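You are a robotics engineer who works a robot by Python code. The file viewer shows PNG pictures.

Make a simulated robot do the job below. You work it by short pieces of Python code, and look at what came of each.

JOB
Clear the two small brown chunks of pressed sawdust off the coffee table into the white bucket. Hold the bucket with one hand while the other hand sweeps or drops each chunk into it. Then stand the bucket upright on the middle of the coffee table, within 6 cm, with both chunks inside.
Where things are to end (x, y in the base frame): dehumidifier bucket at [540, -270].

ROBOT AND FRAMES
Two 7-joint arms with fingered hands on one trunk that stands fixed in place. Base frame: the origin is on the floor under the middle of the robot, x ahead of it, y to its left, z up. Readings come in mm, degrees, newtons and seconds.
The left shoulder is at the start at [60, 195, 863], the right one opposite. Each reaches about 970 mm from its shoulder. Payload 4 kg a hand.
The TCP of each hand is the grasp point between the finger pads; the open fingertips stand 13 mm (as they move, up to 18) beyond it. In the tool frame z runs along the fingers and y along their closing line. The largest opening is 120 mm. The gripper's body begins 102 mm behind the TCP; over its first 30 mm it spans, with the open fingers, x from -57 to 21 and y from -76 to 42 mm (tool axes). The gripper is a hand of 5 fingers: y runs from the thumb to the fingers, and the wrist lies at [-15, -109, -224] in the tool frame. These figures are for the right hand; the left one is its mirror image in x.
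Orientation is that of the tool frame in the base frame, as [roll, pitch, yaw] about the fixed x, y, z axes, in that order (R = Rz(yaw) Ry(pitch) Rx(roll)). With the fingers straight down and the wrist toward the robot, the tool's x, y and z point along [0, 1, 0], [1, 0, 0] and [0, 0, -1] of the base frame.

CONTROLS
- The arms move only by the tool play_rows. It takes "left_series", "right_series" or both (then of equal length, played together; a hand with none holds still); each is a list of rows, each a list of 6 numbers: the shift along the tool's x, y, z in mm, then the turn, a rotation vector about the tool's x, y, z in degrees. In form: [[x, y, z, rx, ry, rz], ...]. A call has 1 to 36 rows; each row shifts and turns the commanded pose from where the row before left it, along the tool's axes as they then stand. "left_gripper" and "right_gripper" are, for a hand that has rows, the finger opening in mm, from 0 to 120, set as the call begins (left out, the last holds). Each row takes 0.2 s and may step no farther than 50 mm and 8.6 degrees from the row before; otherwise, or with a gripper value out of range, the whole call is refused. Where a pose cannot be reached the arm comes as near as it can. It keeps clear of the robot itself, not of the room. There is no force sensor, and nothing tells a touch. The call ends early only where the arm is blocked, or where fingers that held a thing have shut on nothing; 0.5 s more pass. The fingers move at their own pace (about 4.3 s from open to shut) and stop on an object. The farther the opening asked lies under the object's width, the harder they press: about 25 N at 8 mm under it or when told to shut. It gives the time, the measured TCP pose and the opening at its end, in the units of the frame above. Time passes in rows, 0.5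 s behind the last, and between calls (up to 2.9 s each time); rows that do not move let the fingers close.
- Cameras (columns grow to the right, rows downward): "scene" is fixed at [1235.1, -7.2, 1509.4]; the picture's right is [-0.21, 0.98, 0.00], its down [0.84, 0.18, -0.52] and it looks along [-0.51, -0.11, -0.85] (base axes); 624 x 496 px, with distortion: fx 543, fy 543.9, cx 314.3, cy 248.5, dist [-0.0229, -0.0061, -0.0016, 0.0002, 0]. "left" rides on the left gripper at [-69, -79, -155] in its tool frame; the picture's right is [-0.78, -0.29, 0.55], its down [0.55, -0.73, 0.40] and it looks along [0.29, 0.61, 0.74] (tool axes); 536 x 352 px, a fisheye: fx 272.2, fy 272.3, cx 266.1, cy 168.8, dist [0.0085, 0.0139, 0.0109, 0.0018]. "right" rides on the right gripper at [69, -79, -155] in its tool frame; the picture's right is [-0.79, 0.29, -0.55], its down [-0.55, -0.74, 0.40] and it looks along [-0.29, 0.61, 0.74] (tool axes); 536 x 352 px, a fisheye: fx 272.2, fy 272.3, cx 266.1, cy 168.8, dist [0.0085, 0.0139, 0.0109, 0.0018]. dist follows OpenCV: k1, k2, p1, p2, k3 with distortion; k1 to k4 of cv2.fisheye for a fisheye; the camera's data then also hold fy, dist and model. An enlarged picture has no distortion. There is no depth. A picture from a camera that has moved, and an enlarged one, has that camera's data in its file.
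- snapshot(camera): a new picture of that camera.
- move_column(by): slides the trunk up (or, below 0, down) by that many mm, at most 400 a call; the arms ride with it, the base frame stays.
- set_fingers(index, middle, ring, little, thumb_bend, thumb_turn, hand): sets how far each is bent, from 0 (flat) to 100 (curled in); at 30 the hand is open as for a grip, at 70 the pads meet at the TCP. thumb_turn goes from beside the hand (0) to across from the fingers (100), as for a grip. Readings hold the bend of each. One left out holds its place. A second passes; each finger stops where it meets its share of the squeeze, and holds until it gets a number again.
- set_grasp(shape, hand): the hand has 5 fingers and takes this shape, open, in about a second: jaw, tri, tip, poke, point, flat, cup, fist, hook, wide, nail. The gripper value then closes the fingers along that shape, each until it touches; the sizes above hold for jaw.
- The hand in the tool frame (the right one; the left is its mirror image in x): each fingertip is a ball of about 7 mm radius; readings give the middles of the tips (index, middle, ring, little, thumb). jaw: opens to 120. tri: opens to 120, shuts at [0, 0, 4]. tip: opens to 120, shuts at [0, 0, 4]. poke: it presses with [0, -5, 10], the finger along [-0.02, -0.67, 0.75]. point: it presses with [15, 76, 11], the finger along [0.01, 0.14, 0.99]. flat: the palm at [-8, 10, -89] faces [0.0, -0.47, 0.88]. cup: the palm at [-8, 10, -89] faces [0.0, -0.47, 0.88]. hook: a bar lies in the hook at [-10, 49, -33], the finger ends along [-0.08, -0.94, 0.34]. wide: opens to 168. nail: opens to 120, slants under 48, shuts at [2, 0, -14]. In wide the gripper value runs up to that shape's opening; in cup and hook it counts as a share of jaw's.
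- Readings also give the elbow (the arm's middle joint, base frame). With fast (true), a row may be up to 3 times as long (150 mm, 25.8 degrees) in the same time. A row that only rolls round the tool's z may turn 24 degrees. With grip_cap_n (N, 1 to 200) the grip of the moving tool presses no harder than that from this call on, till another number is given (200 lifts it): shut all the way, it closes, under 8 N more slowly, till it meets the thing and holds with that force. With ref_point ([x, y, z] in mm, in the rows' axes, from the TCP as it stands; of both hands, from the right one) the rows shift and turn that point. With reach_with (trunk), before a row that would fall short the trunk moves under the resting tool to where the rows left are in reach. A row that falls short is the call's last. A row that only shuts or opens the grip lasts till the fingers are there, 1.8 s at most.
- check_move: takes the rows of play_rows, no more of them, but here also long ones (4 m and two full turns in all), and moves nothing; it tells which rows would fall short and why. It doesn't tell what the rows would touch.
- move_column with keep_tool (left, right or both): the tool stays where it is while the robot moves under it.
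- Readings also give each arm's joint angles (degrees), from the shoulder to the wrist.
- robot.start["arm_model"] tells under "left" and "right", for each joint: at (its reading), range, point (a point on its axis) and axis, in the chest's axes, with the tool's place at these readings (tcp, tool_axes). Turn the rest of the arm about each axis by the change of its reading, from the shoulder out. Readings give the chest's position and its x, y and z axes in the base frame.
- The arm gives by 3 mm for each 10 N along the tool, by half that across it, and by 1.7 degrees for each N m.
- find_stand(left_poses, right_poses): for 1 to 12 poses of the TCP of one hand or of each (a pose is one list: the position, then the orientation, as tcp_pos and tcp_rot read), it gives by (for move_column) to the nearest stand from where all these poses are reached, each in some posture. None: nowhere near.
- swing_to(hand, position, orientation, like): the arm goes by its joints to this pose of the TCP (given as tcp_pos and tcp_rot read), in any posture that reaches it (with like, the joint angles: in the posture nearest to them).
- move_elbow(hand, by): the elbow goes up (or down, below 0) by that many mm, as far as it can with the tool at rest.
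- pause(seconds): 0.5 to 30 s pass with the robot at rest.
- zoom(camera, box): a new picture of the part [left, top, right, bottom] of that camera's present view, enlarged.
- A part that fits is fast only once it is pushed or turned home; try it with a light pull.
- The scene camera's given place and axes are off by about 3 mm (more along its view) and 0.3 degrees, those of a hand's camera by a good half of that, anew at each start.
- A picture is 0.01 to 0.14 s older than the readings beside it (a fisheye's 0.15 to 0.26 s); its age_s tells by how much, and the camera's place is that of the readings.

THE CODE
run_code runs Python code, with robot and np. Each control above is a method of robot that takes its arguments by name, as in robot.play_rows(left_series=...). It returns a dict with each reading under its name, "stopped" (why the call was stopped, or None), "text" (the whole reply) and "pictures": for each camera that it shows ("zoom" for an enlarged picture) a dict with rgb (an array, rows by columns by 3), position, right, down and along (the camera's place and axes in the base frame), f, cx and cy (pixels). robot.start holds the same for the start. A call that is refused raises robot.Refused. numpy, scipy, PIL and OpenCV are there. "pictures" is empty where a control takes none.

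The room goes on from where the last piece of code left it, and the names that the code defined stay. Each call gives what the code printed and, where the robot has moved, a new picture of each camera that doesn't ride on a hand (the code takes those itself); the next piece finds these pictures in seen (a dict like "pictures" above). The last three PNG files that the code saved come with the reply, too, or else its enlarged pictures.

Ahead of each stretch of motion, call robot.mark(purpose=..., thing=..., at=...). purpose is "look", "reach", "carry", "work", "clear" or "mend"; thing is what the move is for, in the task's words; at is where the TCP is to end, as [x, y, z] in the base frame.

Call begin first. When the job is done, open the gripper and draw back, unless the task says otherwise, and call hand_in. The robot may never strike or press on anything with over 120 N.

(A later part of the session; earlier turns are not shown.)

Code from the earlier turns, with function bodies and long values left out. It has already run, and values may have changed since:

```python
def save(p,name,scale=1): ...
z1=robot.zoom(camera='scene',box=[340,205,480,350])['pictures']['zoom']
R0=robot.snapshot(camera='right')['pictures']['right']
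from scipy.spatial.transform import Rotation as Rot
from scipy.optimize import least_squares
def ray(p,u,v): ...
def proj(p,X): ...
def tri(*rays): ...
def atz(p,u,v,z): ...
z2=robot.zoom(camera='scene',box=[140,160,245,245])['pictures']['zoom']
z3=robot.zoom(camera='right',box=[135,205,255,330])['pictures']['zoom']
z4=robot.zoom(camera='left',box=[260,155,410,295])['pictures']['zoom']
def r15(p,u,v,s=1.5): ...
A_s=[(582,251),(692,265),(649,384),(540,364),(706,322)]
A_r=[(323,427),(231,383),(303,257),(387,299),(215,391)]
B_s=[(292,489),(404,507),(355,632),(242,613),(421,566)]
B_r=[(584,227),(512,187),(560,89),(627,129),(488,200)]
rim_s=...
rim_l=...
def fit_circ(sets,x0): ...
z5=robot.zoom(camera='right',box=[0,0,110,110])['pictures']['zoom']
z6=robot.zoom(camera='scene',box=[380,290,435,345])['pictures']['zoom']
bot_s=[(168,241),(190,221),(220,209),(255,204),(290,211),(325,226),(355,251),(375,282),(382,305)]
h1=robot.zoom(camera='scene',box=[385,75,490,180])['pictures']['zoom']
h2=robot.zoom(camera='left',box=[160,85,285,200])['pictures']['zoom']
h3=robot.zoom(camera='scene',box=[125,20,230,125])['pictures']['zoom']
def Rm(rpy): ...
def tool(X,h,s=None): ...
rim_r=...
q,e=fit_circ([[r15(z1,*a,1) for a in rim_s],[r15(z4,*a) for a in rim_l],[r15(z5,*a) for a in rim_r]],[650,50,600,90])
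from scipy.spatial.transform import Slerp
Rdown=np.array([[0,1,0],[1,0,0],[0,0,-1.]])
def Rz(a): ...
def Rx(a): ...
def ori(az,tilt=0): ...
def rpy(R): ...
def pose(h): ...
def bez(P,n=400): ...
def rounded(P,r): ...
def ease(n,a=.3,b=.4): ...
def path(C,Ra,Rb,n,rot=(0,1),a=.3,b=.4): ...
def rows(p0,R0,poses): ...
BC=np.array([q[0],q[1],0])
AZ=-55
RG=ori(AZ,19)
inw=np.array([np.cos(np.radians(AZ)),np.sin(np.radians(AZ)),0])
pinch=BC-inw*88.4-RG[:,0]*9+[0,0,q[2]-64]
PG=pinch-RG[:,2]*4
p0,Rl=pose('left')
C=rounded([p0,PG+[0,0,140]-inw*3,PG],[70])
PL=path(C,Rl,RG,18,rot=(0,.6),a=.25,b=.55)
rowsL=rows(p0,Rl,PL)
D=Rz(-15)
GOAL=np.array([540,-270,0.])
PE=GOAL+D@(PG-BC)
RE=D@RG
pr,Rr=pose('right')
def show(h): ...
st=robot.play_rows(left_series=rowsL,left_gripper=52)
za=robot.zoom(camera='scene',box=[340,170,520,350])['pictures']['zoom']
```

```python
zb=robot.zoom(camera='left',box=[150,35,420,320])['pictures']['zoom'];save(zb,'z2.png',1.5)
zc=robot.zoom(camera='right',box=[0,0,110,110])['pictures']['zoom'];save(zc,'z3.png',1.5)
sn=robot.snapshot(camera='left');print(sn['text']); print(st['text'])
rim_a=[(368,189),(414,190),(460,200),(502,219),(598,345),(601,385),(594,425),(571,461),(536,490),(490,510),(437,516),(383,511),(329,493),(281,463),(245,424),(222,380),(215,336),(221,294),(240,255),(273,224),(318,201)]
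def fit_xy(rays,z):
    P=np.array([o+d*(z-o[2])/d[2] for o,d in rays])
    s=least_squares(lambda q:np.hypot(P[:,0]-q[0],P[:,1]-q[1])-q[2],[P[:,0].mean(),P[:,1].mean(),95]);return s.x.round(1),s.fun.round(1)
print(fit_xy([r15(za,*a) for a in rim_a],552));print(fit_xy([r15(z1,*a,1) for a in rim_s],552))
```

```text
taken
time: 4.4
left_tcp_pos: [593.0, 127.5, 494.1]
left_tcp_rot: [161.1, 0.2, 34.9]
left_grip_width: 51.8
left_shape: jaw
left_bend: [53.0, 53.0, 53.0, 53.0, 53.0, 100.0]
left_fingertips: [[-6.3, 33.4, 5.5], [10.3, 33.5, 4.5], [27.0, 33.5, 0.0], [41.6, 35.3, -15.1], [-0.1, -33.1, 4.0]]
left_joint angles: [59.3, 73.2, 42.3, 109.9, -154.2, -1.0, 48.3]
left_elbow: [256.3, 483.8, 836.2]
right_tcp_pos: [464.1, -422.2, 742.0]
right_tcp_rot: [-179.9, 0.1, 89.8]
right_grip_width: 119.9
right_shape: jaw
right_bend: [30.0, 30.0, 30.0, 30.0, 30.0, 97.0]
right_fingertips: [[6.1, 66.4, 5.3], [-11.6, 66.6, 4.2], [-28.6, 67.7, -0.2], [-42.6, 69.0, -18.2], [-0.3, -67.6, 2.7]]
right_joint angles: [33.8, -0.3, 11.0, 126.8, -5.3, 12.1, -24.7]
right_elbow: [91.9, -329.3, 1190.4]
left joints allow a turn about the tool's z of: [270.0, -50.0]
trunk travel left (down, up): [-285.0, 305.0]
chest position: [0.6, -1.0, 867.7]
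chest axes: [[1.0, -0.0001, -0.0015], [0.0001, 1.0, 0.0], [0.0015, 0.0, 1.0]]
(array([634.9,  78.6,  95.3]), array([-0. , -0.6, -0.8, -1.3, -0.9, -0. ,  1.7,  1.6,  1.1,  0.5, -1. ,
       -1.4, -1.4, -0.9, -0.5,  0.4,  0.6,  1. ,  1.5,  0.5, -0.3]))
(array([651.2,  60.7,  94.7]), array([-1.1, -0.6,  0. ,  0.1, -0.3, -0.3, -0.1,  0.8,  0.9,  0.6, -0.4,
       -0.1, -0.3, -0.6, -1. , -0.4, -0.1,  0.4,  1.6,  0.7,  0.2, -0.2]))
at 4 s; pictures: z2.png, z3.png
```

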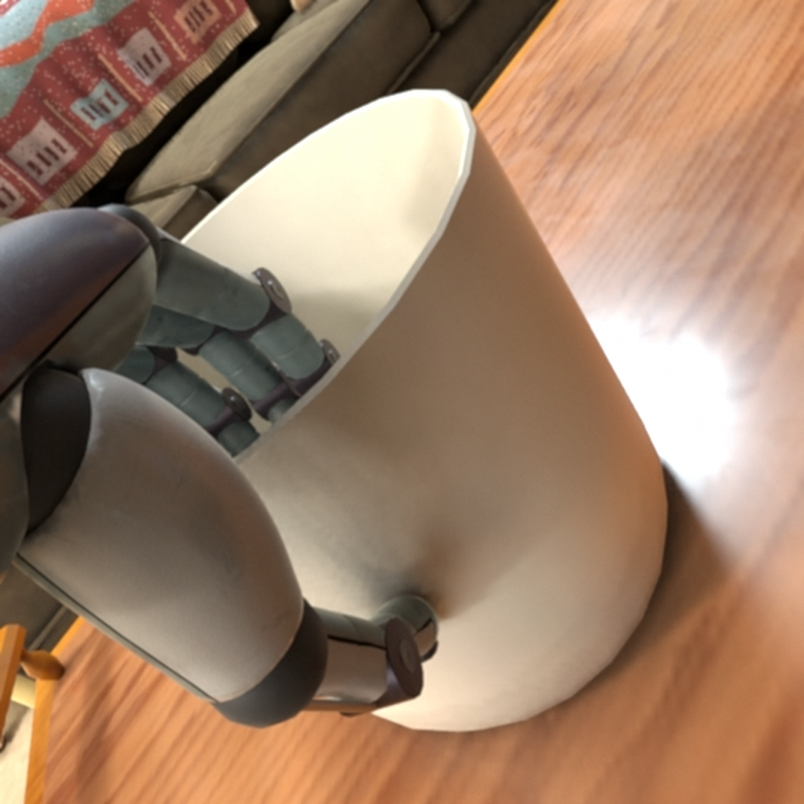

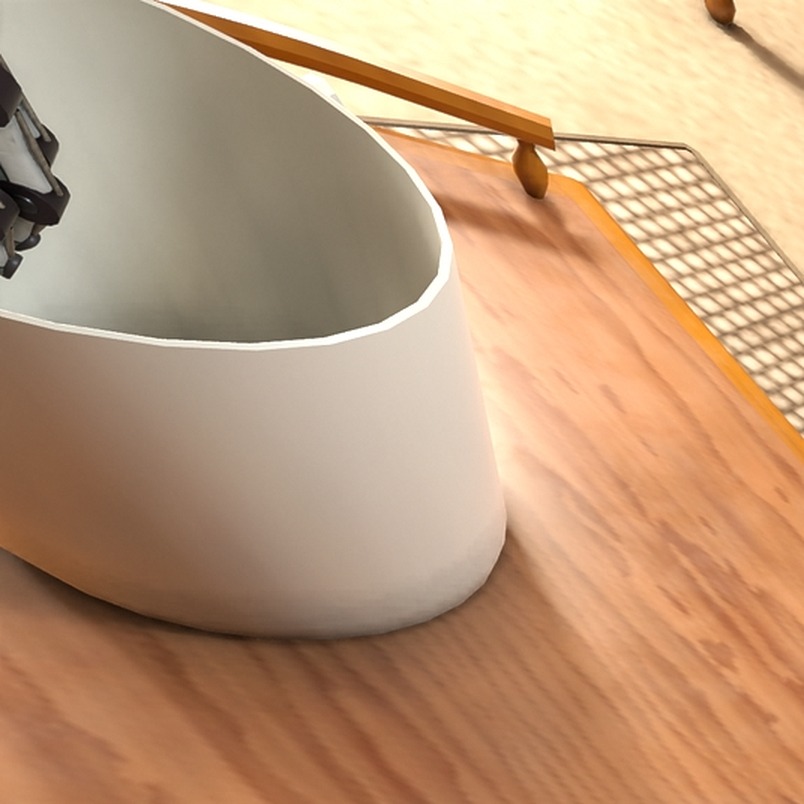

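```python
def axis_of(q):
    a=np.array([q[3],q[4],1.]);return a/np.linalg.norm(a)
def fit_bucket(rim,bot=(),base=(),x0=None,R=95.2):
    def rr(c,n,rays,r):
        out=[]
        e1=np.cross(n,[0,1,0]);e1/=np.linalg.norm(e1);e2=np.cross(n,e1)
        th=np.linspace(0,2*np.pi,3000);Cc=c+r*(np.cos(th)[:,None]*e1+np.sin(th)[:,None]*e2)
        for o,d in rays:
            P=o+d*((c-o)@n)/(d@n)
            out.append(np.sign(np.linalg.norm(P-c)-r)*np.linalg.norm(np.cross(Cc-o,d),axis=1).min())
        return out
    def res(q):
        n=axis_of(q);c=q[:3]
        return rr(c,n,rim,R)+rr(c-168.3*n,n,bot,80.6)+rr(c-177*n,n,base,83)
    s=least_squares(res,x0,x_scale=[1,1,1,.01,.01],diff_step=None);n=axis_of(s.x)
    print('rim c',s.x[:3].round(1),'base c',(s.x[:3]-177*n).round(1),'axis',n.round(3),'tilt',np.degrees(np.arccos(n[2])).round(1),'rms',np.sqrt(np.mean(s.fun**2)).round(2))
    return s.x[:3],n
rim_b=[(185,238),(230,194),(290,148),(350,114),(400,96),(420,89),(447,90),(467,102),(475,130),(470,175),(449,227),(414,283),(372,340),(325,391),(280,427),(240,460)]
rim_c=[(0,316),(90,335),(170,346),(255,349),(330,345),(385,330),(428,307),(449,277),(453,247),(442,210),(410,165),(365,121),(310,84),(250,49),(160,2)]
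bot_a=[(252,412),(280,389),(320,375),(360,374),(400,385),(490,445),(502,485)]
fit_bucket([r15(z1,*a,1) for a in rim_s]+[r15(z4,*a) for a in rim_l]+[r15(z5,*a) for a in rim_r],[r15(z1,*a,1) for a in bot_s],x0=[650,58,552,0.001,0.001])
c,n=fit_bucket([r15(za,*a) for a in rim_a]+[r15(zb,*a) for a in rim_b]+[r15(zc,*a) for a in rim_c],[r15(za,*a) for a in bot_a],x0=[635,78,552,0.001,0.001])
def rim_in_tool(c,n,depth=0):
    e1=np.cross(n,[0,1,0]);e1/=np.linalg.norm(e1);e2=np.cross(n,e1)
    P=np.array([tool(c-depth*n+(93.5-.067*depth)*(np.cos(t)*e1+np.sin(t)*e2),'left') for t in np.radians(np.arange(0,360,10))])
    return P[P[:,1]<P[:,1].min()+30].round()
print(rim_in_tool(c,n));print(rim_in_tool(c,n,72))
```

```text
rim c [651.7  58.4 552.1] base c [651.5  60.  375.1] axis [ 0.001 -0.009  1.   ] tilt 0.5 rms 1.24
rim c [635.   77.8 552.6] base c [635.4  78.3 375.6] axis [-0.002 -0.003  1.   ] tilt 0.2 rms 1.19
[[ 72.  18. -56.]
 [ 59.   8. -60.]
 [ 45.   0. -62.]
 [ 30.  -5. -64.]
 [ 14.  -8. -65.]
 [ -2.  -8. -65.]
 [-19.  -5. -64.]
 [-34.   0. -62.]
 [-48.   8. -59.]
 [-60.  18. -55.]]
[[ 69.  -2.  13.]
 [ 57. -12.  10.]
 [ 44. -19.   7.]
 [ 29. -24.   6.]
 [ 14. -27.   5.]
 [ -2. -27.   5.]
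 [-17. -24.   6.]
 [-31. -19.   8.]
 [-45. -12.  10.]
 [-57.  -2.  14.]]
at 4 s; pictures: none, as the robot has not moved
```

```python
p0,Rl=pose('left')
BC=np.array([635.1,78.0,0])
P1=p0+np.array([-15.3,17.6,0])
rw=rows(p0,Rl,path(np.array([p0,P1]),Rl,Rl,6,a=.1,b=.5))+[[0]*6]*4
robot.mark(purpose='reach',thing='white bucket',at=[float(x) for x in P1.round()])
st=robot.play_rows(left_series=rw,left_gripper=0)
show('left')
za=robot.zoom(camera='scene',box=[340,170,520,350])['pictures']['zoom'];save(za,'z1.png',1.5)
zb=robot.zoom(camera='left',box=[150,35,420,320])['pictures']['zoom'];save(zb,'z2.png',1.5)
zc=robot.zoom(camera='right',box=[0,0,110,110])['pictures']['zoom'];save(zc,'z3.png',1.5)
```

```text
rows 6 max step 5.0 0.0
stopped None t 7.0
  left tcp_pos [577.5, 145.8, 493.6]
  left tcp_rot [161.1, 0.2, 34.8]
  left grip_width 0.1
  left bend [72.0, 72.0, 72.0, 69.0, 63.0, 100.0]
  left fingertips [[-5.7, -2.7, 4.1], [10.0, -2.0, 4.2], [27.4, -0.1, -1.0], [41.7, 11.8, -16.0], [-0.5, -14.9, 3.5]]
  left joint angles [62.6, 72.0, 42.2, 112.1, -154.6, -2.0, 46.9]
  left elbow [239.5, 499.6, 839.6]
at 7 s; pictures: scene, z1.png, z2.png, z3.png
```

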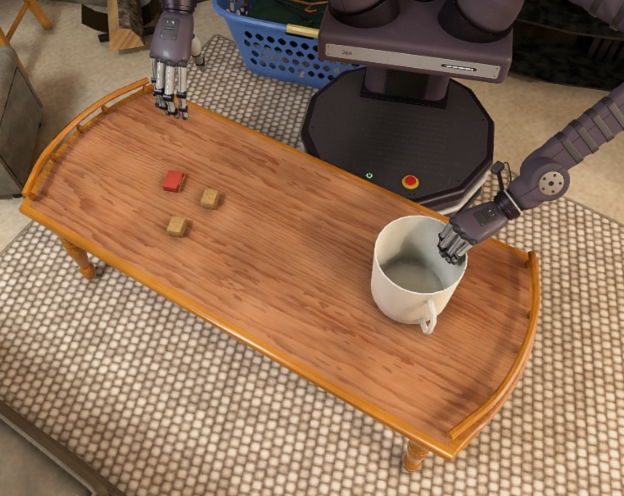

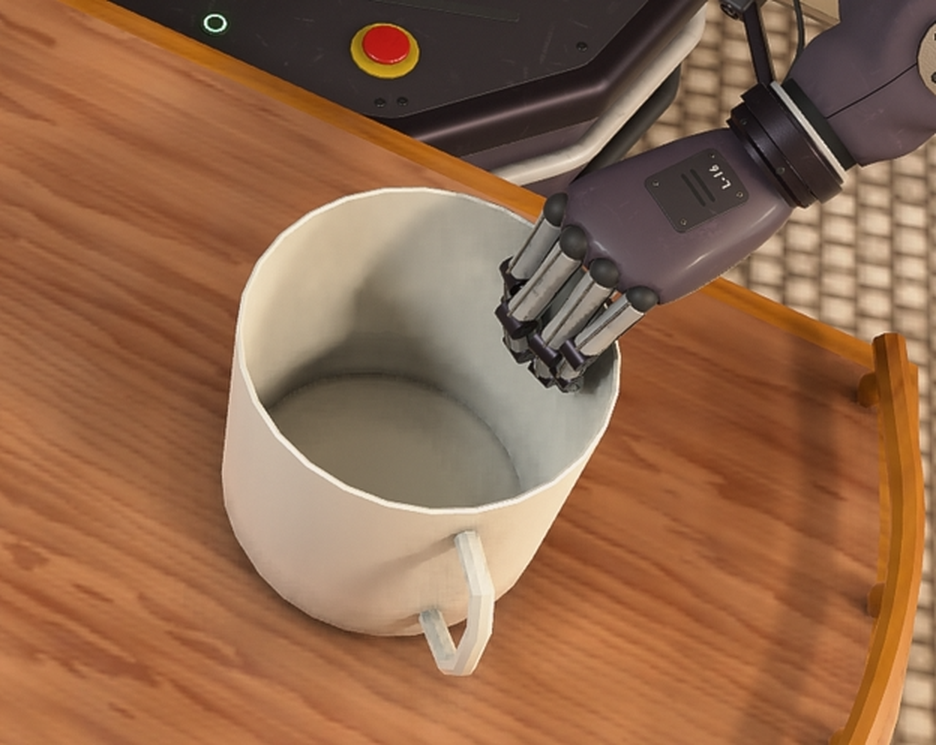

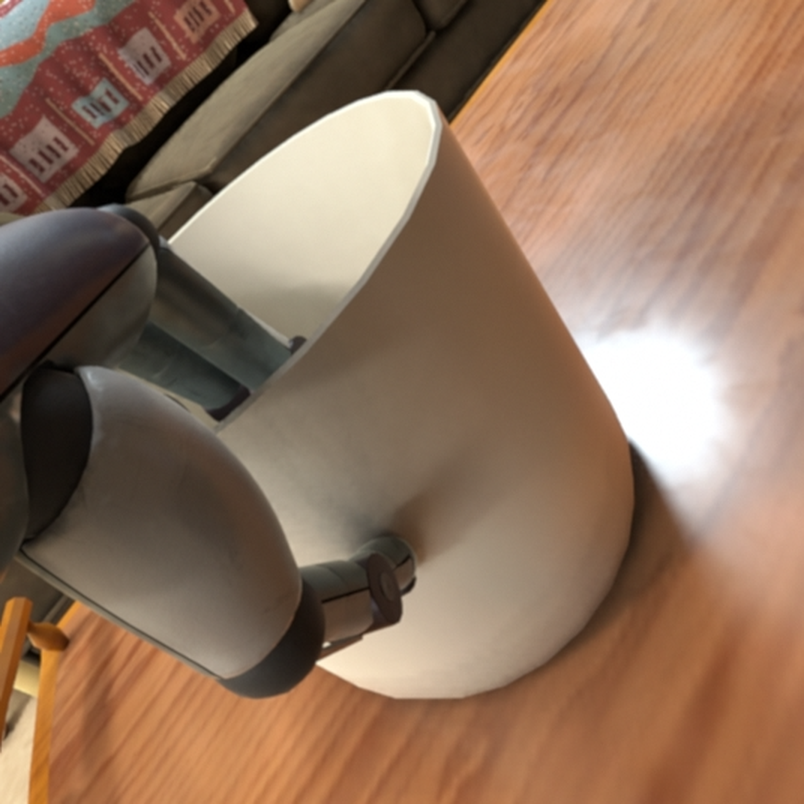

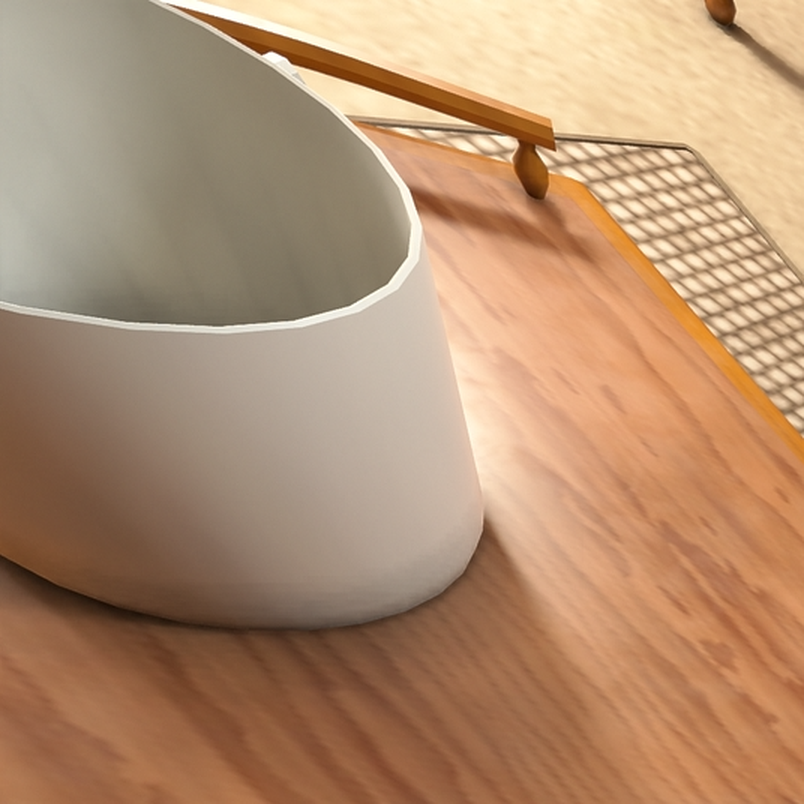

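```python
p0,Rl=pose('left')
P1=p0+np.array([0,0,45.])
rw=rows(p0,Rl,path(np.array([p0,P1]),Rl,Rl,6,a=.5,b=.4))
robot.mark(purpose='carry',thing='white bucket',at=[float(x) for x in P1.round()])
st=robot.play_rows(left_series=rw)
show('left')
za=robot.zoom(camera='scene',box=[340,170,520,350])['pictures']['zoom'];save(za,'z1.png',1.5)
zb=robot.zoom(camera='left',box=[150,35,420,320])['pictures']['zoom'];save(zb,'z2.png',1.5)
zc=robot.zoom(camera='right',box=[0,0,110,110])['pictures']['zoom'];save(zc,'z3.png',1.5)
```

```text
rows 6 max step 11.1 0.0
stopped None t 8.8
  left tcp_pos [576.1, 144.6, 537.9]
  left tcp_rot [161.2, 0.1, 35.0]
  left grip_width 0.1
  left bend [72.0, 72.0, 72.0, 69.0, 63.0, 100.0]
  left fingertips [[-5.7, -2.7, 4.1], [8.1, -2.0, 4.2], [26.7, -0.1, 0.3], [41.7, 11.8, -16.0], [-1.9, -14.9, 2.7]]
  left joint angles [62.2, 65.3, 44.3, 116.6, -151.1, -1.9, 48.8]
  left elbow [238.4, 502.7, 878.7]
at 9 s; pictures: scene, z1.png, z2.png, z3.png
```

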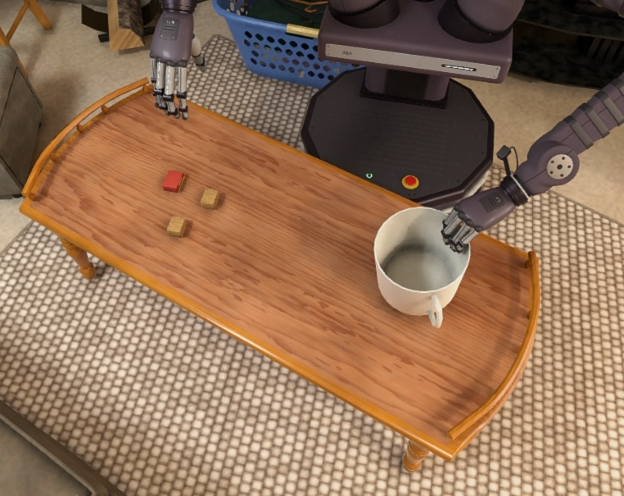

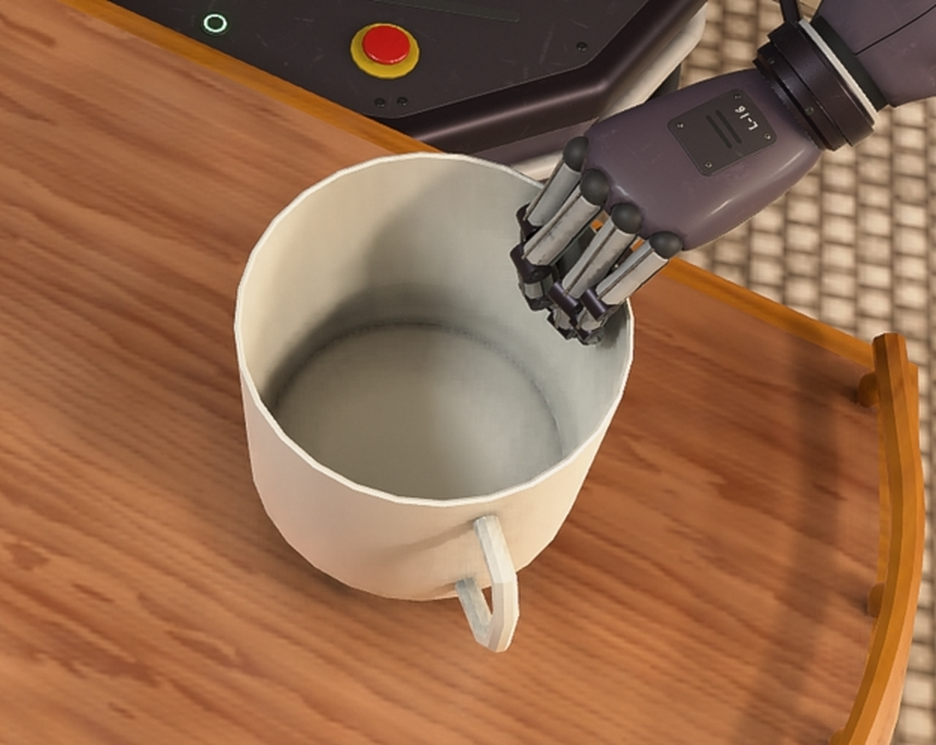

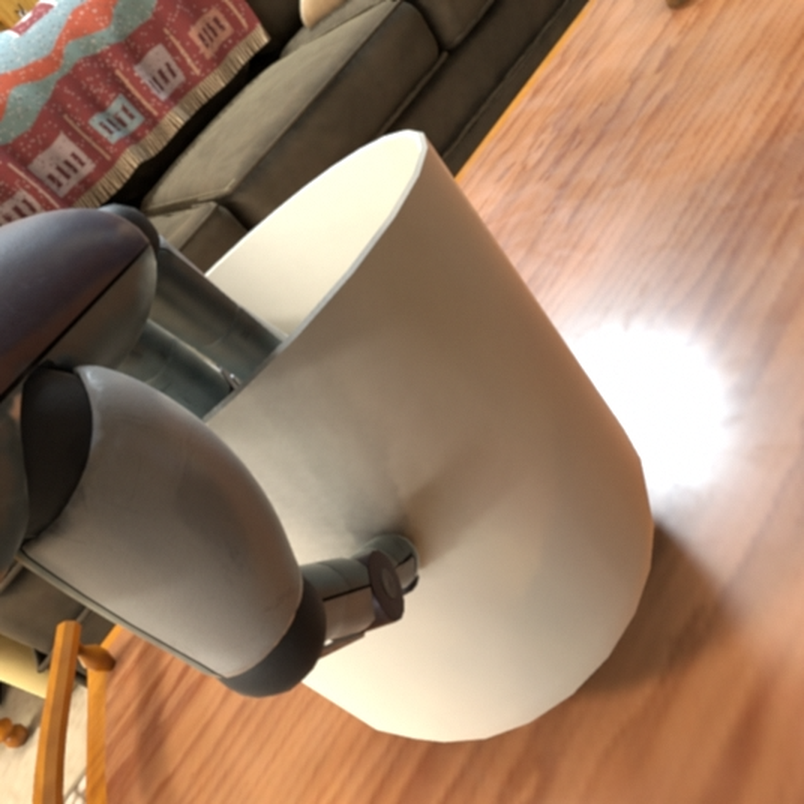

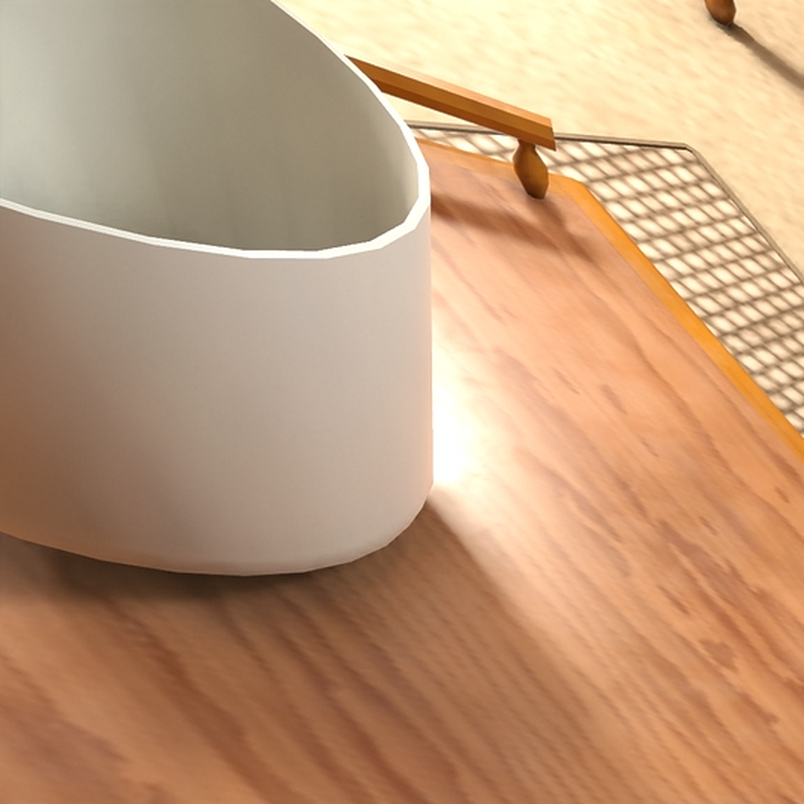

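```python
rim_a=[(412,153),(460,156),(505,169),(542,184),(632,312),(633,350),(622,392),(602,430),(568,466),(522,490),(470,504),(415,505),(360,492),(309,463),(268,423),(243,375),(234,326),(239,280),(258,240),(289,206),(326,178),(366,160)]
rim_b=[(208,271),(250,231),(300,189),(350,154),(388,134),(410,130),(425,138),(426,160),(408,200),(375,248),(335,296),(295,340),(250,385),(210,421)]
rim_c=[(0,205),(75,226),(165,246),(250,258),(320,258),(380,246),(415,225),(430,198),(427,165),(411,130),(385,95),(347,56),(310,27),(278,1)]
bot_a=[(277,400),(297,360),(340,332),(400,322),(450,328),(500,350),(540,390),(557,440)]
c,n=fit_bucket([r15(za,*a) for a in rim_a]+[r15(zb,*a) for a in rim_b]+[r15(zc,*a) for a in rim_c],[r15(za,*a) for a in bot_a],x0=[635,78,582,0.05,-0.05])
print(rim_in_tool(c,n))
p0,Rl=pose('left');cT=Rl.T@(c-p0);nT=Rl.T@n;print(cT,nT)
zb_ref=zb
# arm model
AM=robot.start['arm_model']
def fk(h,q,s=None):
    s=s or st;m=AM[h];R=np.eye(3);t=np.zeros(3);pts=[];axs=[]
    for i in range(7):
        a=np.array(m['axis'][i]);p=np.array(m['point'][i])
        pts.append(R@p+t);axs.append(R@a)
        Ri=Rot.from_rotvec(a/np.linalg.norm(a)*np.radians(q[i]-m['at'][i])).as_matrix()
        t=t+R@(p-Ri@p);R=R@Ri
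    A=np.array(s['chest axes']).T;o=np.array(s['chest position'])
    return A@(R@np.array(m['tcp'])+t)+o,A@R@np.array(m['tool_axes']).T,np.array(pts)@A.T+o,np.array(axs)@A.T
p,R,pts,axs=fk('left',st['left_joint angles']);print(p.round(),rpy(R).round(1));print(pts.round());print(axs.round(2))
```

```text
rim c [640.   85.1 583.9] base c [619.7  99.4 408.6] axis [ 0.114 -0.081  0.99 ] tilt 8.1 rms 1.24
[[ 85.  36. -43.]
 [ 72.  26. -48.]
 [ 58.  19. -52.]
 [ 43.  14. -55.]
 [ 27.  12. -57.]
 [ 11.  12. -58.]
 [ -5.  15. -57.]
 [-21.  20. -55.]
 [-35.  28. -52.]
 [-47.  37. -48.]]
[ 18.09614808  95.66229072 -16.04528439] [ 0.04531856  0.44403245 -0.89486391]
[575. 145. 534.] [161.2   0.   35. ]
[[ 59. 137. 707.]
 [ 59. 194. 863.]
 [104. 289. 875.]
 [237. 500. 881.]
 [320. 452. 810.]
 [488. 297. 711.]
 [521. 249. 672.]]
[[ 0.    0.34  0.94]
 [-0.88  0.44 -0.16]
 [-0.42 -0.9  -0.12]
 [-0.5   0.34 -0.8 ]
 [-0.49  0.65  0.58]
 [ 0.78  0.03  0.62]
 [-0.47  0.68  0.56]]
at 9 s; pictures: none, as the robot has not moved
```

```python
def sim(h,poses,q=None,verbose=False):
    q=np.array(st[h+'_joint angles'] if q is None else q,float);Q=[q.copy()];rg=np.array(AM[h]['range'])
    for p,R in poses:
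        for it in range(60):
            pp,RR,pts,axs=fk(h,q)
            e=np.r_[(p-pp)/1000,Rot.from_matrix(R@RR.T).as_rotvec()*.3]
            if np.linalg.norm(e)<1e-4:break
            J=np.vstack([np.cross(axs,pp-pts).T/1000,axs.T*.3])
            q=np.clip(q+np.degrees(J.T@np.linalg.solve(J@J.T+1e-4*np.eye(6),e))*.5,rg[:,0],rg[:,1])
        Q.append(q.copy())
    Q=np.array(Q)
    if verbose: print(Q.round())
    print('end',Q[-1].round(),'max dq',np.abs(np.diff(Q,axis=0)).max(0).round(1),'elbow',pts[3].round(),'wrist',pts[5].round())
    return Q
def level(n):
    ax=np.cross(n,[0,0,1.]);return Rot.from_rotvec(ax/np.linalg.norm(ax)*np.arccos(n[2])).as_matrix()
for dy in(0,-10,-20,-30):
    RE=Rz(dy)@level(n)@Rl;PE=np.array([540,-270,552+28.])-RE@cT
    PL=path(bez([p0,(p0+PE)/2+[0,0,25],PE]),Rl,RE,20,rot=(0,.9),a=.4,b=.4)
    print(dy,PE.round(),rpy(RE).round());sim('left',PL)
    print(robot.check_move(left_series=rows(p0,Rl,PL))['text'])
pr,Rr=pose('right')
PR=path(bez([pr,[481,-438,560],[481,-438,440]]),Rr,ori(0),20);sim('right',PR,verbose=True);
```

```text
0 [ 482. -215.  522.] [154.  -3.  35.]
end [  45.  118.   54.  118. -164.   49.   45.] max dq [2.8 8.7 1.8 1.6 2.3 5.1 6.6] elbow [293. 311. 623.] wrist [394. -35. 669.]
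rows 20 max step 26.3 0.6
left hand would fall short: row 15, 16, 17, 19 (row 15: joint 2, 5 at its end (1 is at the shoulder); short by 26.0 mm and 1.0 degrees; another posture of the arm reaches the last pose; with reach_with the robot looks for a place from which the rows are in reach)
left fingertips at the last pose, as now bent (base frame): [[477.0, -217.0, 517.0], [489.0, -210.0, 518.0], [505.0, -199.0, 523.0], [519.0, -194.0, 544.0], [474.0, -205.0, 513.0]]
-10 [ 493. -205.  522.] [154.  -3.  25.]
end [  44.  114.   55.  116. -164.   37.   36.] max dq [2.  4.1 0.9 1.1 1.6 3.  2.5] elbow [306. 321. 642.] wrist [416. -24. 675.]
rows 20 max step 25.5 0.9
every row is in reach
left fingertips at the last pose, as now bent (base frame): [[487.0, -207.0, 517.0], [499.0, -202.0, 518.0], [517.0, -194.0, 523.0], [532.0, -192.0, 544.0], [486.0, -195.0, 512.0]]
-20 [ 504. -198.  522.] [154.  -3.  15.]
end [  35.   97.   48.  110. -160.   17.   46.] max dq [2.2 2.5 0.4 1.4 0.7 1.8 0.3] elbow [359. 337. 739.] wrist [461.  -6. 675.]
rows 20 max step 24.8 1.5
every row is in reach
left fingertips at the last pose, as now bent (base frame): [[499.0, -198.0, 517.0], [512.0, -196.0, 518.0], [531.0, -191.0, 523.0], [545.0, -192.0, 544.0], [500.0, -187.0, 512.0]]
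-30 [ 517. -193.  522.] [154.  -3.   5.]
end [  27.   87.   42.  104. -153.   -1.   44.] max dq [2.7 1.8 0.3 1.8 0.3 0.6 0.4] elbow [385. 322. 804.] wrist [508.   4. 675.]
rows 20 max step 24.3 2.2
every row is in reach
left fingertips at the last pose, as now bent (base frame): [[512.0, -192.0, 517.0], [525.0, -192.0, 518.0], [545.0, -190.0, 523.0], [559.0, -193.0, 544.0], [516.0, -181.0, 512.0]]
[[ 34.  -0.  11. 127.  -5.  12. -25.]
 [ 34.  -0.  11. 127.  -7.  12. -23.]
 [ 34.   1.  11. 127.  -7.  11. -23.]
 [ 34.   2.  11. 127.  -7.   9. -23.]
 [ 34.   5.  10. 128.  -8.   6. -24.]
 [ 35.   7.  10. 128.  -8.   4. -24.]
 [ 35.  10.   9. 128.  -9.   1. -25.]
 [ 36.  13.   9. 128.  -9.  -2. -26.]
 [ 36.  16.   8. 127.  -9.  -4. -26.]
 [ 37.  19.   8. 127. -10.  -7. -27.]
 [ 38.  22.   8. 126. -10.  -9. -28.]
 [ 38.  25.   7. 125. -11. -12. -28.]
 [ 39.  29.   7. 124. -11. -14. -29.]
 [ 39.  32.   7. 123. -12. -16. -29.]
 [ 40.  35.   7. 122. -12. -17. -30.]
 [ 41.  38.   7. 120. -13. -19. -30.]
 [ 41.  40.   6. 119. -13. -20. -30.]
 [ 41.  42.   6. 118. -14. -21. -31.]
 [ 42.  44.   6. 117. -14. -22. -31.]
 [ 42.  45.   6. 117. -14. -22. -31.]
 [ 42.  45.   6. 117. -14. -22. -31.]]
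end [ 42.  45.   6. 117. -14. -22. -31.] max dq [0.6 3.2 0.6 1.3 1.6 2.8 1.8] elbow [ 267. -441. 1011.] wrist [ 372. -453.  664.]
at 9 s; pictures: scene
```

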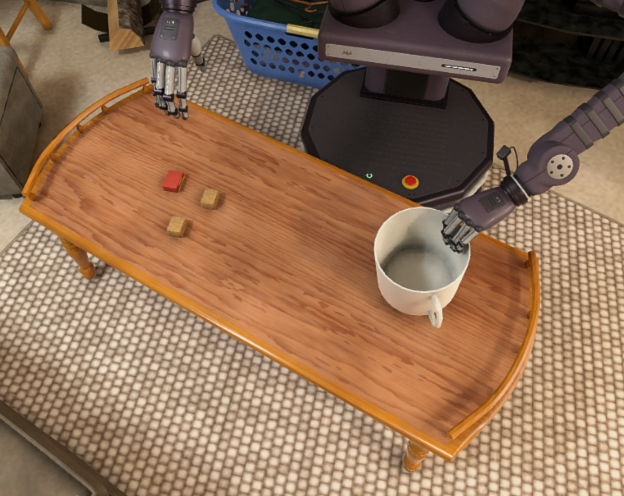

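```python
RE=Rz(-28)@level(n)@Rl;PE=np.array([540,-270,552+28.])-RE@cT
PL=path(bez([p0,(p0+PE)/2+[0,0,30],PE]),Rl,RE,18,rot=(0,1),a=.4,b=.4)
rw=rows(p0,Rl,PL);ck=robot.check_move(left_series=rw)['text'];print(ck)
assert ck.startswith('every')
robot.mark(purpose='carry',thing='white bucket',at=[float(x) for x in PE.round()])
st=robot.play_rows(left_series=rw)
show('left')
za=robot.zoom(camera='scene',box=[190,120,370,300])['pictures']['zoom'];save(za,'z1.png',1.5)
zb=robot.zoom(camera='left',box=[150,35,420,320])['pictures']['zoom'];save(zb,'z2.png',1.5)
R1=robot.snapshot(camera='right')['pictures']['right'];save(R1,'r.png',2)
```

```text
rows 18 max step 27.1 2.1
every row is in reach
left fingertips at the last pose, as now bent (base frame): [[509.0, -194.0, 517.0], [522.0, -193.0, 518.0], [542.0, -190.0, 523.0], [556.0, -193.0, 544.0], [512.0, -182.0, 512.0]]
stopped None t 12.9
  left tcp_pos [514.8, -193.5, 522.8]
  left tcp_rot [153.5, -2.8, 7.2]
  left grip_width 0.1
  left bend [72.0, 72.0, 72.0, 69.0, 62.0, 100.0]
  left fingertips [[-5.7, -2.7, 4.1], [8.7, -3.0, 2.1], [27.1, -1.4, -0.8], [41.7, 11.8, -16.0], [-1.9, -14.9, 2.7]]
  left joint angles [30.9, 90.8, 46.1, 107.8, -140.0, 6.3, 28.6]
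  left elbow [376.2, 333.0, 777.8]
at 13 s; pictures: scene, z1.png, z2.png, r.png
```

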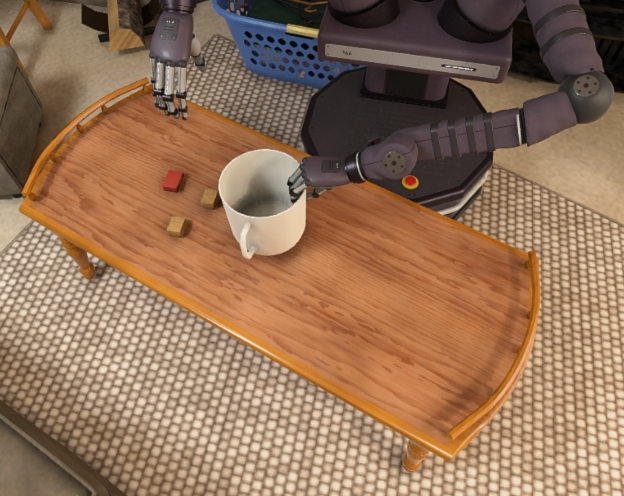

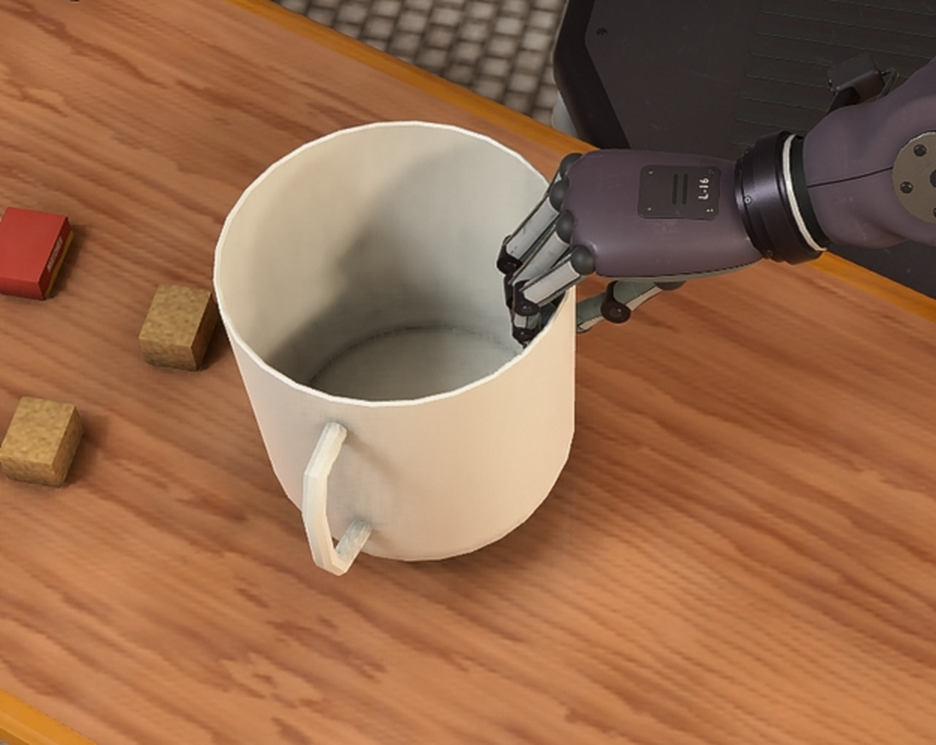

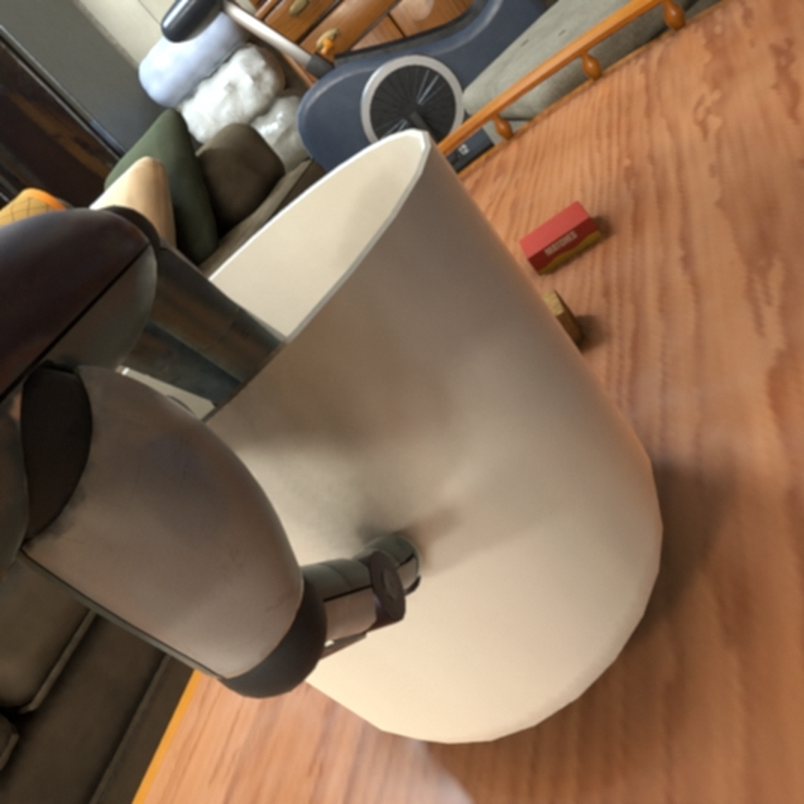

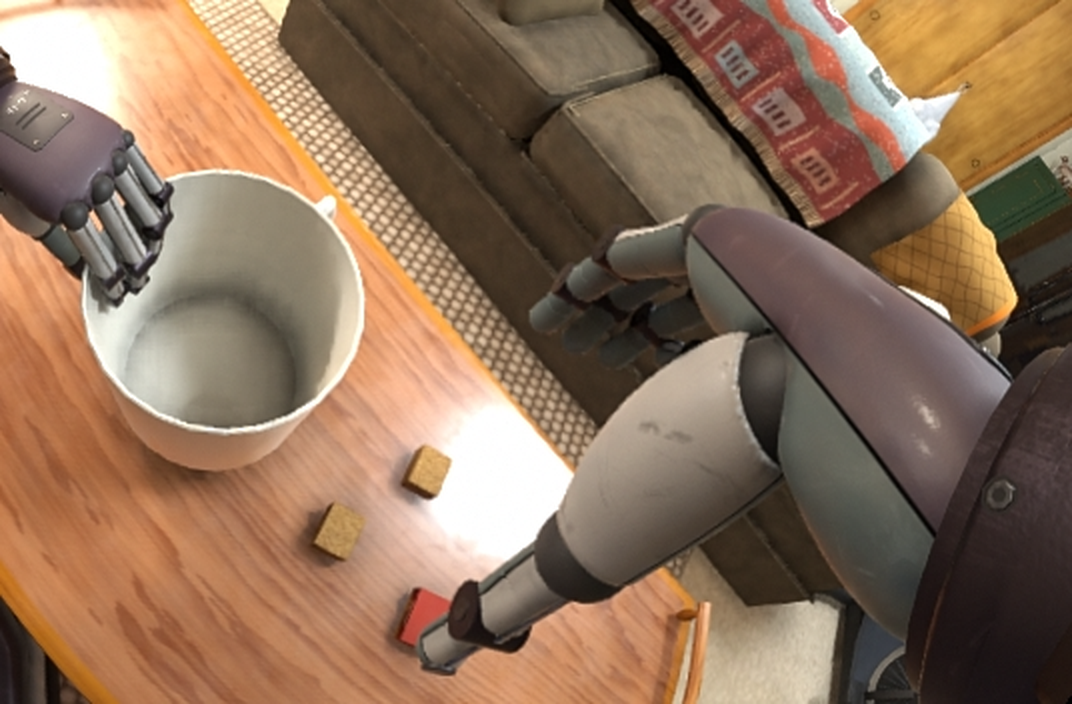

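```python
z3b=robot.zoom(camera='right',box=[135,205,255,330])['pictures']['zoom'];save(z3b,'z3.png',1.5)
zc=robot.zoom(camera='right',box=[25,70,195,245])['pictures']['zoom'];save(zc,'z4.png',1.5)
def onz(r,z): o,d=r;return o+d*(z-o[2])/d[2]
for nme,s,r in(('A',A_s,A_r),('B',B_s,B_r)):
    print(nme,np.mean([onz(r15(z2,*a),403.5) for a in s[:4]],0).round(1),np.mean([onz(r15(z3,*a),403.5) for a in r[:4]],0).round(1))
show('right');print(st['chest position'],z3b['position'],z3['position'])
```

```text
A [ 481.  -439.6  403.5] [ 481.4 -442.3  403.5]
B [ 579.2 -493.6  403.5] [ 579.6 -497.5  403.5]
stopped None t 12.9
  right tcp_pos [463.8, -422.5, 742.6]
  right tcp_rot [-179.9, 0.0, 89.8]
  right grip_width 119.9
  right bend [30.0, 30.0, 30.0, 30.0, 30.0, 97.0]
  right fingertips [[6.1, 66.4, 5.3], [-11.6, 66.6, 4.2], [-28.6, 67.7, -0.2], [-42.6, 69.0, -18.2], [-0.3, -67.6, 2.7]]
  right joint angles [33.8, -0.3, 11.0, 126.9, -5.2, 12.1, -24.8]
  right elbow [91.9, -329.3, 1190.4]
[1.8, -0.3, 867.5] [ 384.7 -352.4  898.6] [ 383.9 -353.2  899.2]
at 13 s; pictures: z3.png, z4.png
```

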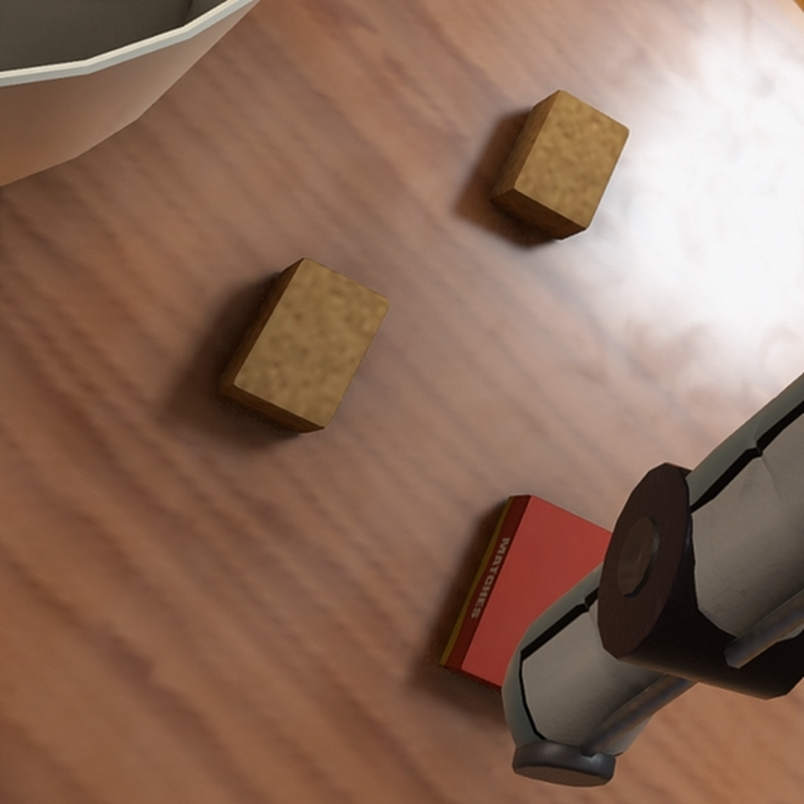

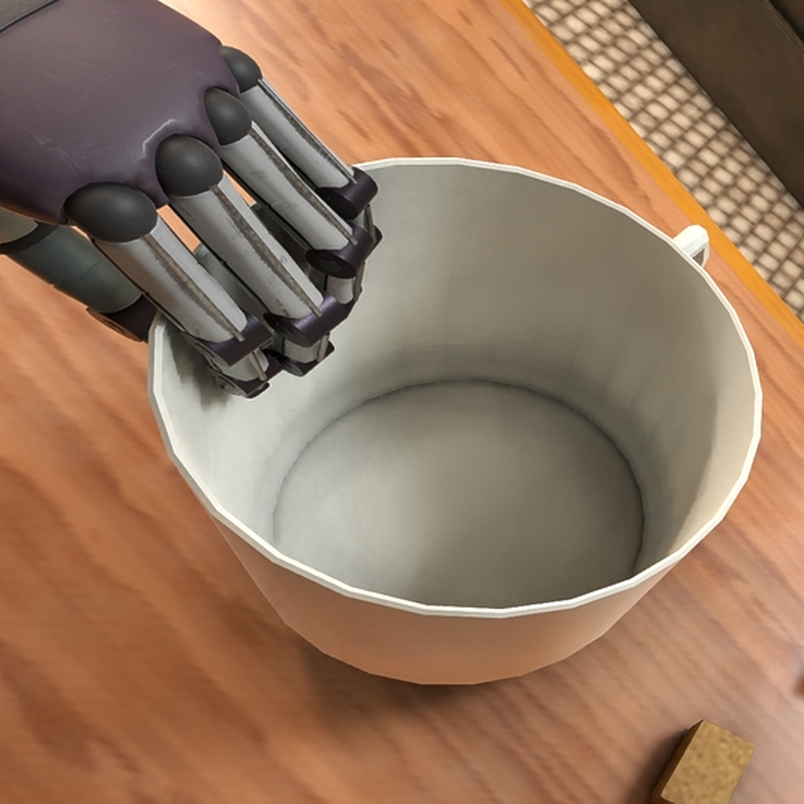

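```python
rim_a=[(410,121),(458,126),(501,143),(536,170),(560,312),(533,343),(495,375),(440,398),(380,405),(325,399),(275,378),(238,344),(217,302),(215,257),(229,214),(256,177),(296,148),(345,129)]
rim_c=[(392,157),(460,158),(530,169),(598,194),(660,230),(712,279),(748,338),(762,403),(755,465),(725,522),(670,571),(595,603),(505,616),(415,612),(335,594),(265,559),(205,510),(168,455),(149,395),(150,337)]
bot_c=[(274,530),(285,475),(320,430),(380,394),(460,379),(540,392),(605,435),(640,490),(642,550)]
c2,n2=fit_bucket([r15(za,*a) for a in rim_a]+[r15(zc,*a) for a in rim_c],[r15(zc,*a) for a in bot_c],x0=[540,-270,580,0.01,-0.01])
PA=np.array([481.5,-439,395.])
robot.mark(purpose='reach',thing='first brown chunk of pressed sawdust',at=[float(x) for x in PA.round()])
st=robot.set_grasp(shape='tri',hand='right');show('right')
pr,Rr=pose('right')
PR=path(bez([pr,PA+[0,0,200],PA+[0,0,100],PA]),Rr,ori(0),17,a=.3,b=.6)
rw=rows(pr,Rr,PR);ck=robot.check_move(right_series=rw)['text'];print(ck)
assert ck.startswith('every') and max(t[2] for t in st['right_fingertips'])<8
st=robot.play_rows(right_series=rw,right_gripper=68)
show('right')
R1=robot.snapshot(camera='right')['pictures']['right'];save(R1,'r.png',2)
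zr=robot.zoom(camera='right',box=[170,150,320,310])['pictures']['zoom'];save(zr,'z3.png',1.5)
zs=robot.zoom(camera='scene',box=[150,140,255,245])['pictures']['zoom'];save(zs,'z1.png',1.5)
```

```text
rim c [ 540.4 -271.4  577.8] base c [ 541.2 -267.8  400.8] axis [-0.004 -0.02   1.   ] tilt 1.2 rms 0.63
stopped None t 13.8
  right tcp_pos [463.7, -422.5, 742.6]
  right tcp_rot [-179.9, 0.0, 89.8]
  right grip_width 120.0
  right bend [30.0, 30.0, 93.0, 93.0, 30.0, 97.0]
  right fingertips [[8.8, 66.6, 5.1], [-9.4, 67.3, 5.1], [-22.9, -11.3, -60.8], [-37.9, -11.8, -68.1], [0.5, -67.0, 0.8]]
  right joint angles [33.8, -0.3, 11.0, 126.9, -5.2, 12.1, -24.7]
  right elbow [91.9, -329.3, 1190.4]
rows 17 max step 30.5 0.0
every row is in reach
right fingertips at the last pose, as now bent (base frame): [[548.0, -429.0, 390.0], [548.0, -447.0, 390.0], [470.0, -463.0, 456.0], [468.0, -477.0, 463.0], [414.0, -439.0, 394.0]]
stopped None t 17.9
  right tcp_pos [481.4, -438.2, 393.8]
  right tcp_rot [-179.9, 0.0, 89.8]
  right grip_width 67.2
  right bend [47.0, 48.0, 95.0, 96.0, 48.0, 100.0]
  right fingertips [[9.3, 40.9, 4.3], [-9.5, 40.7, 5.1], [-24.6, -10.1, -64.8], [-37.0, -10.7, -74.1], [-0.1, -42.4, 4.1]]
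  right joint angles [45.8, 52.3, 8.5, 111.7, -13.3, -24.0, -35.6]
  right elbow [273.5, -457.3, 961.6]
at 18 s; pictures: scene, r.png, z3.png, z1.png
```

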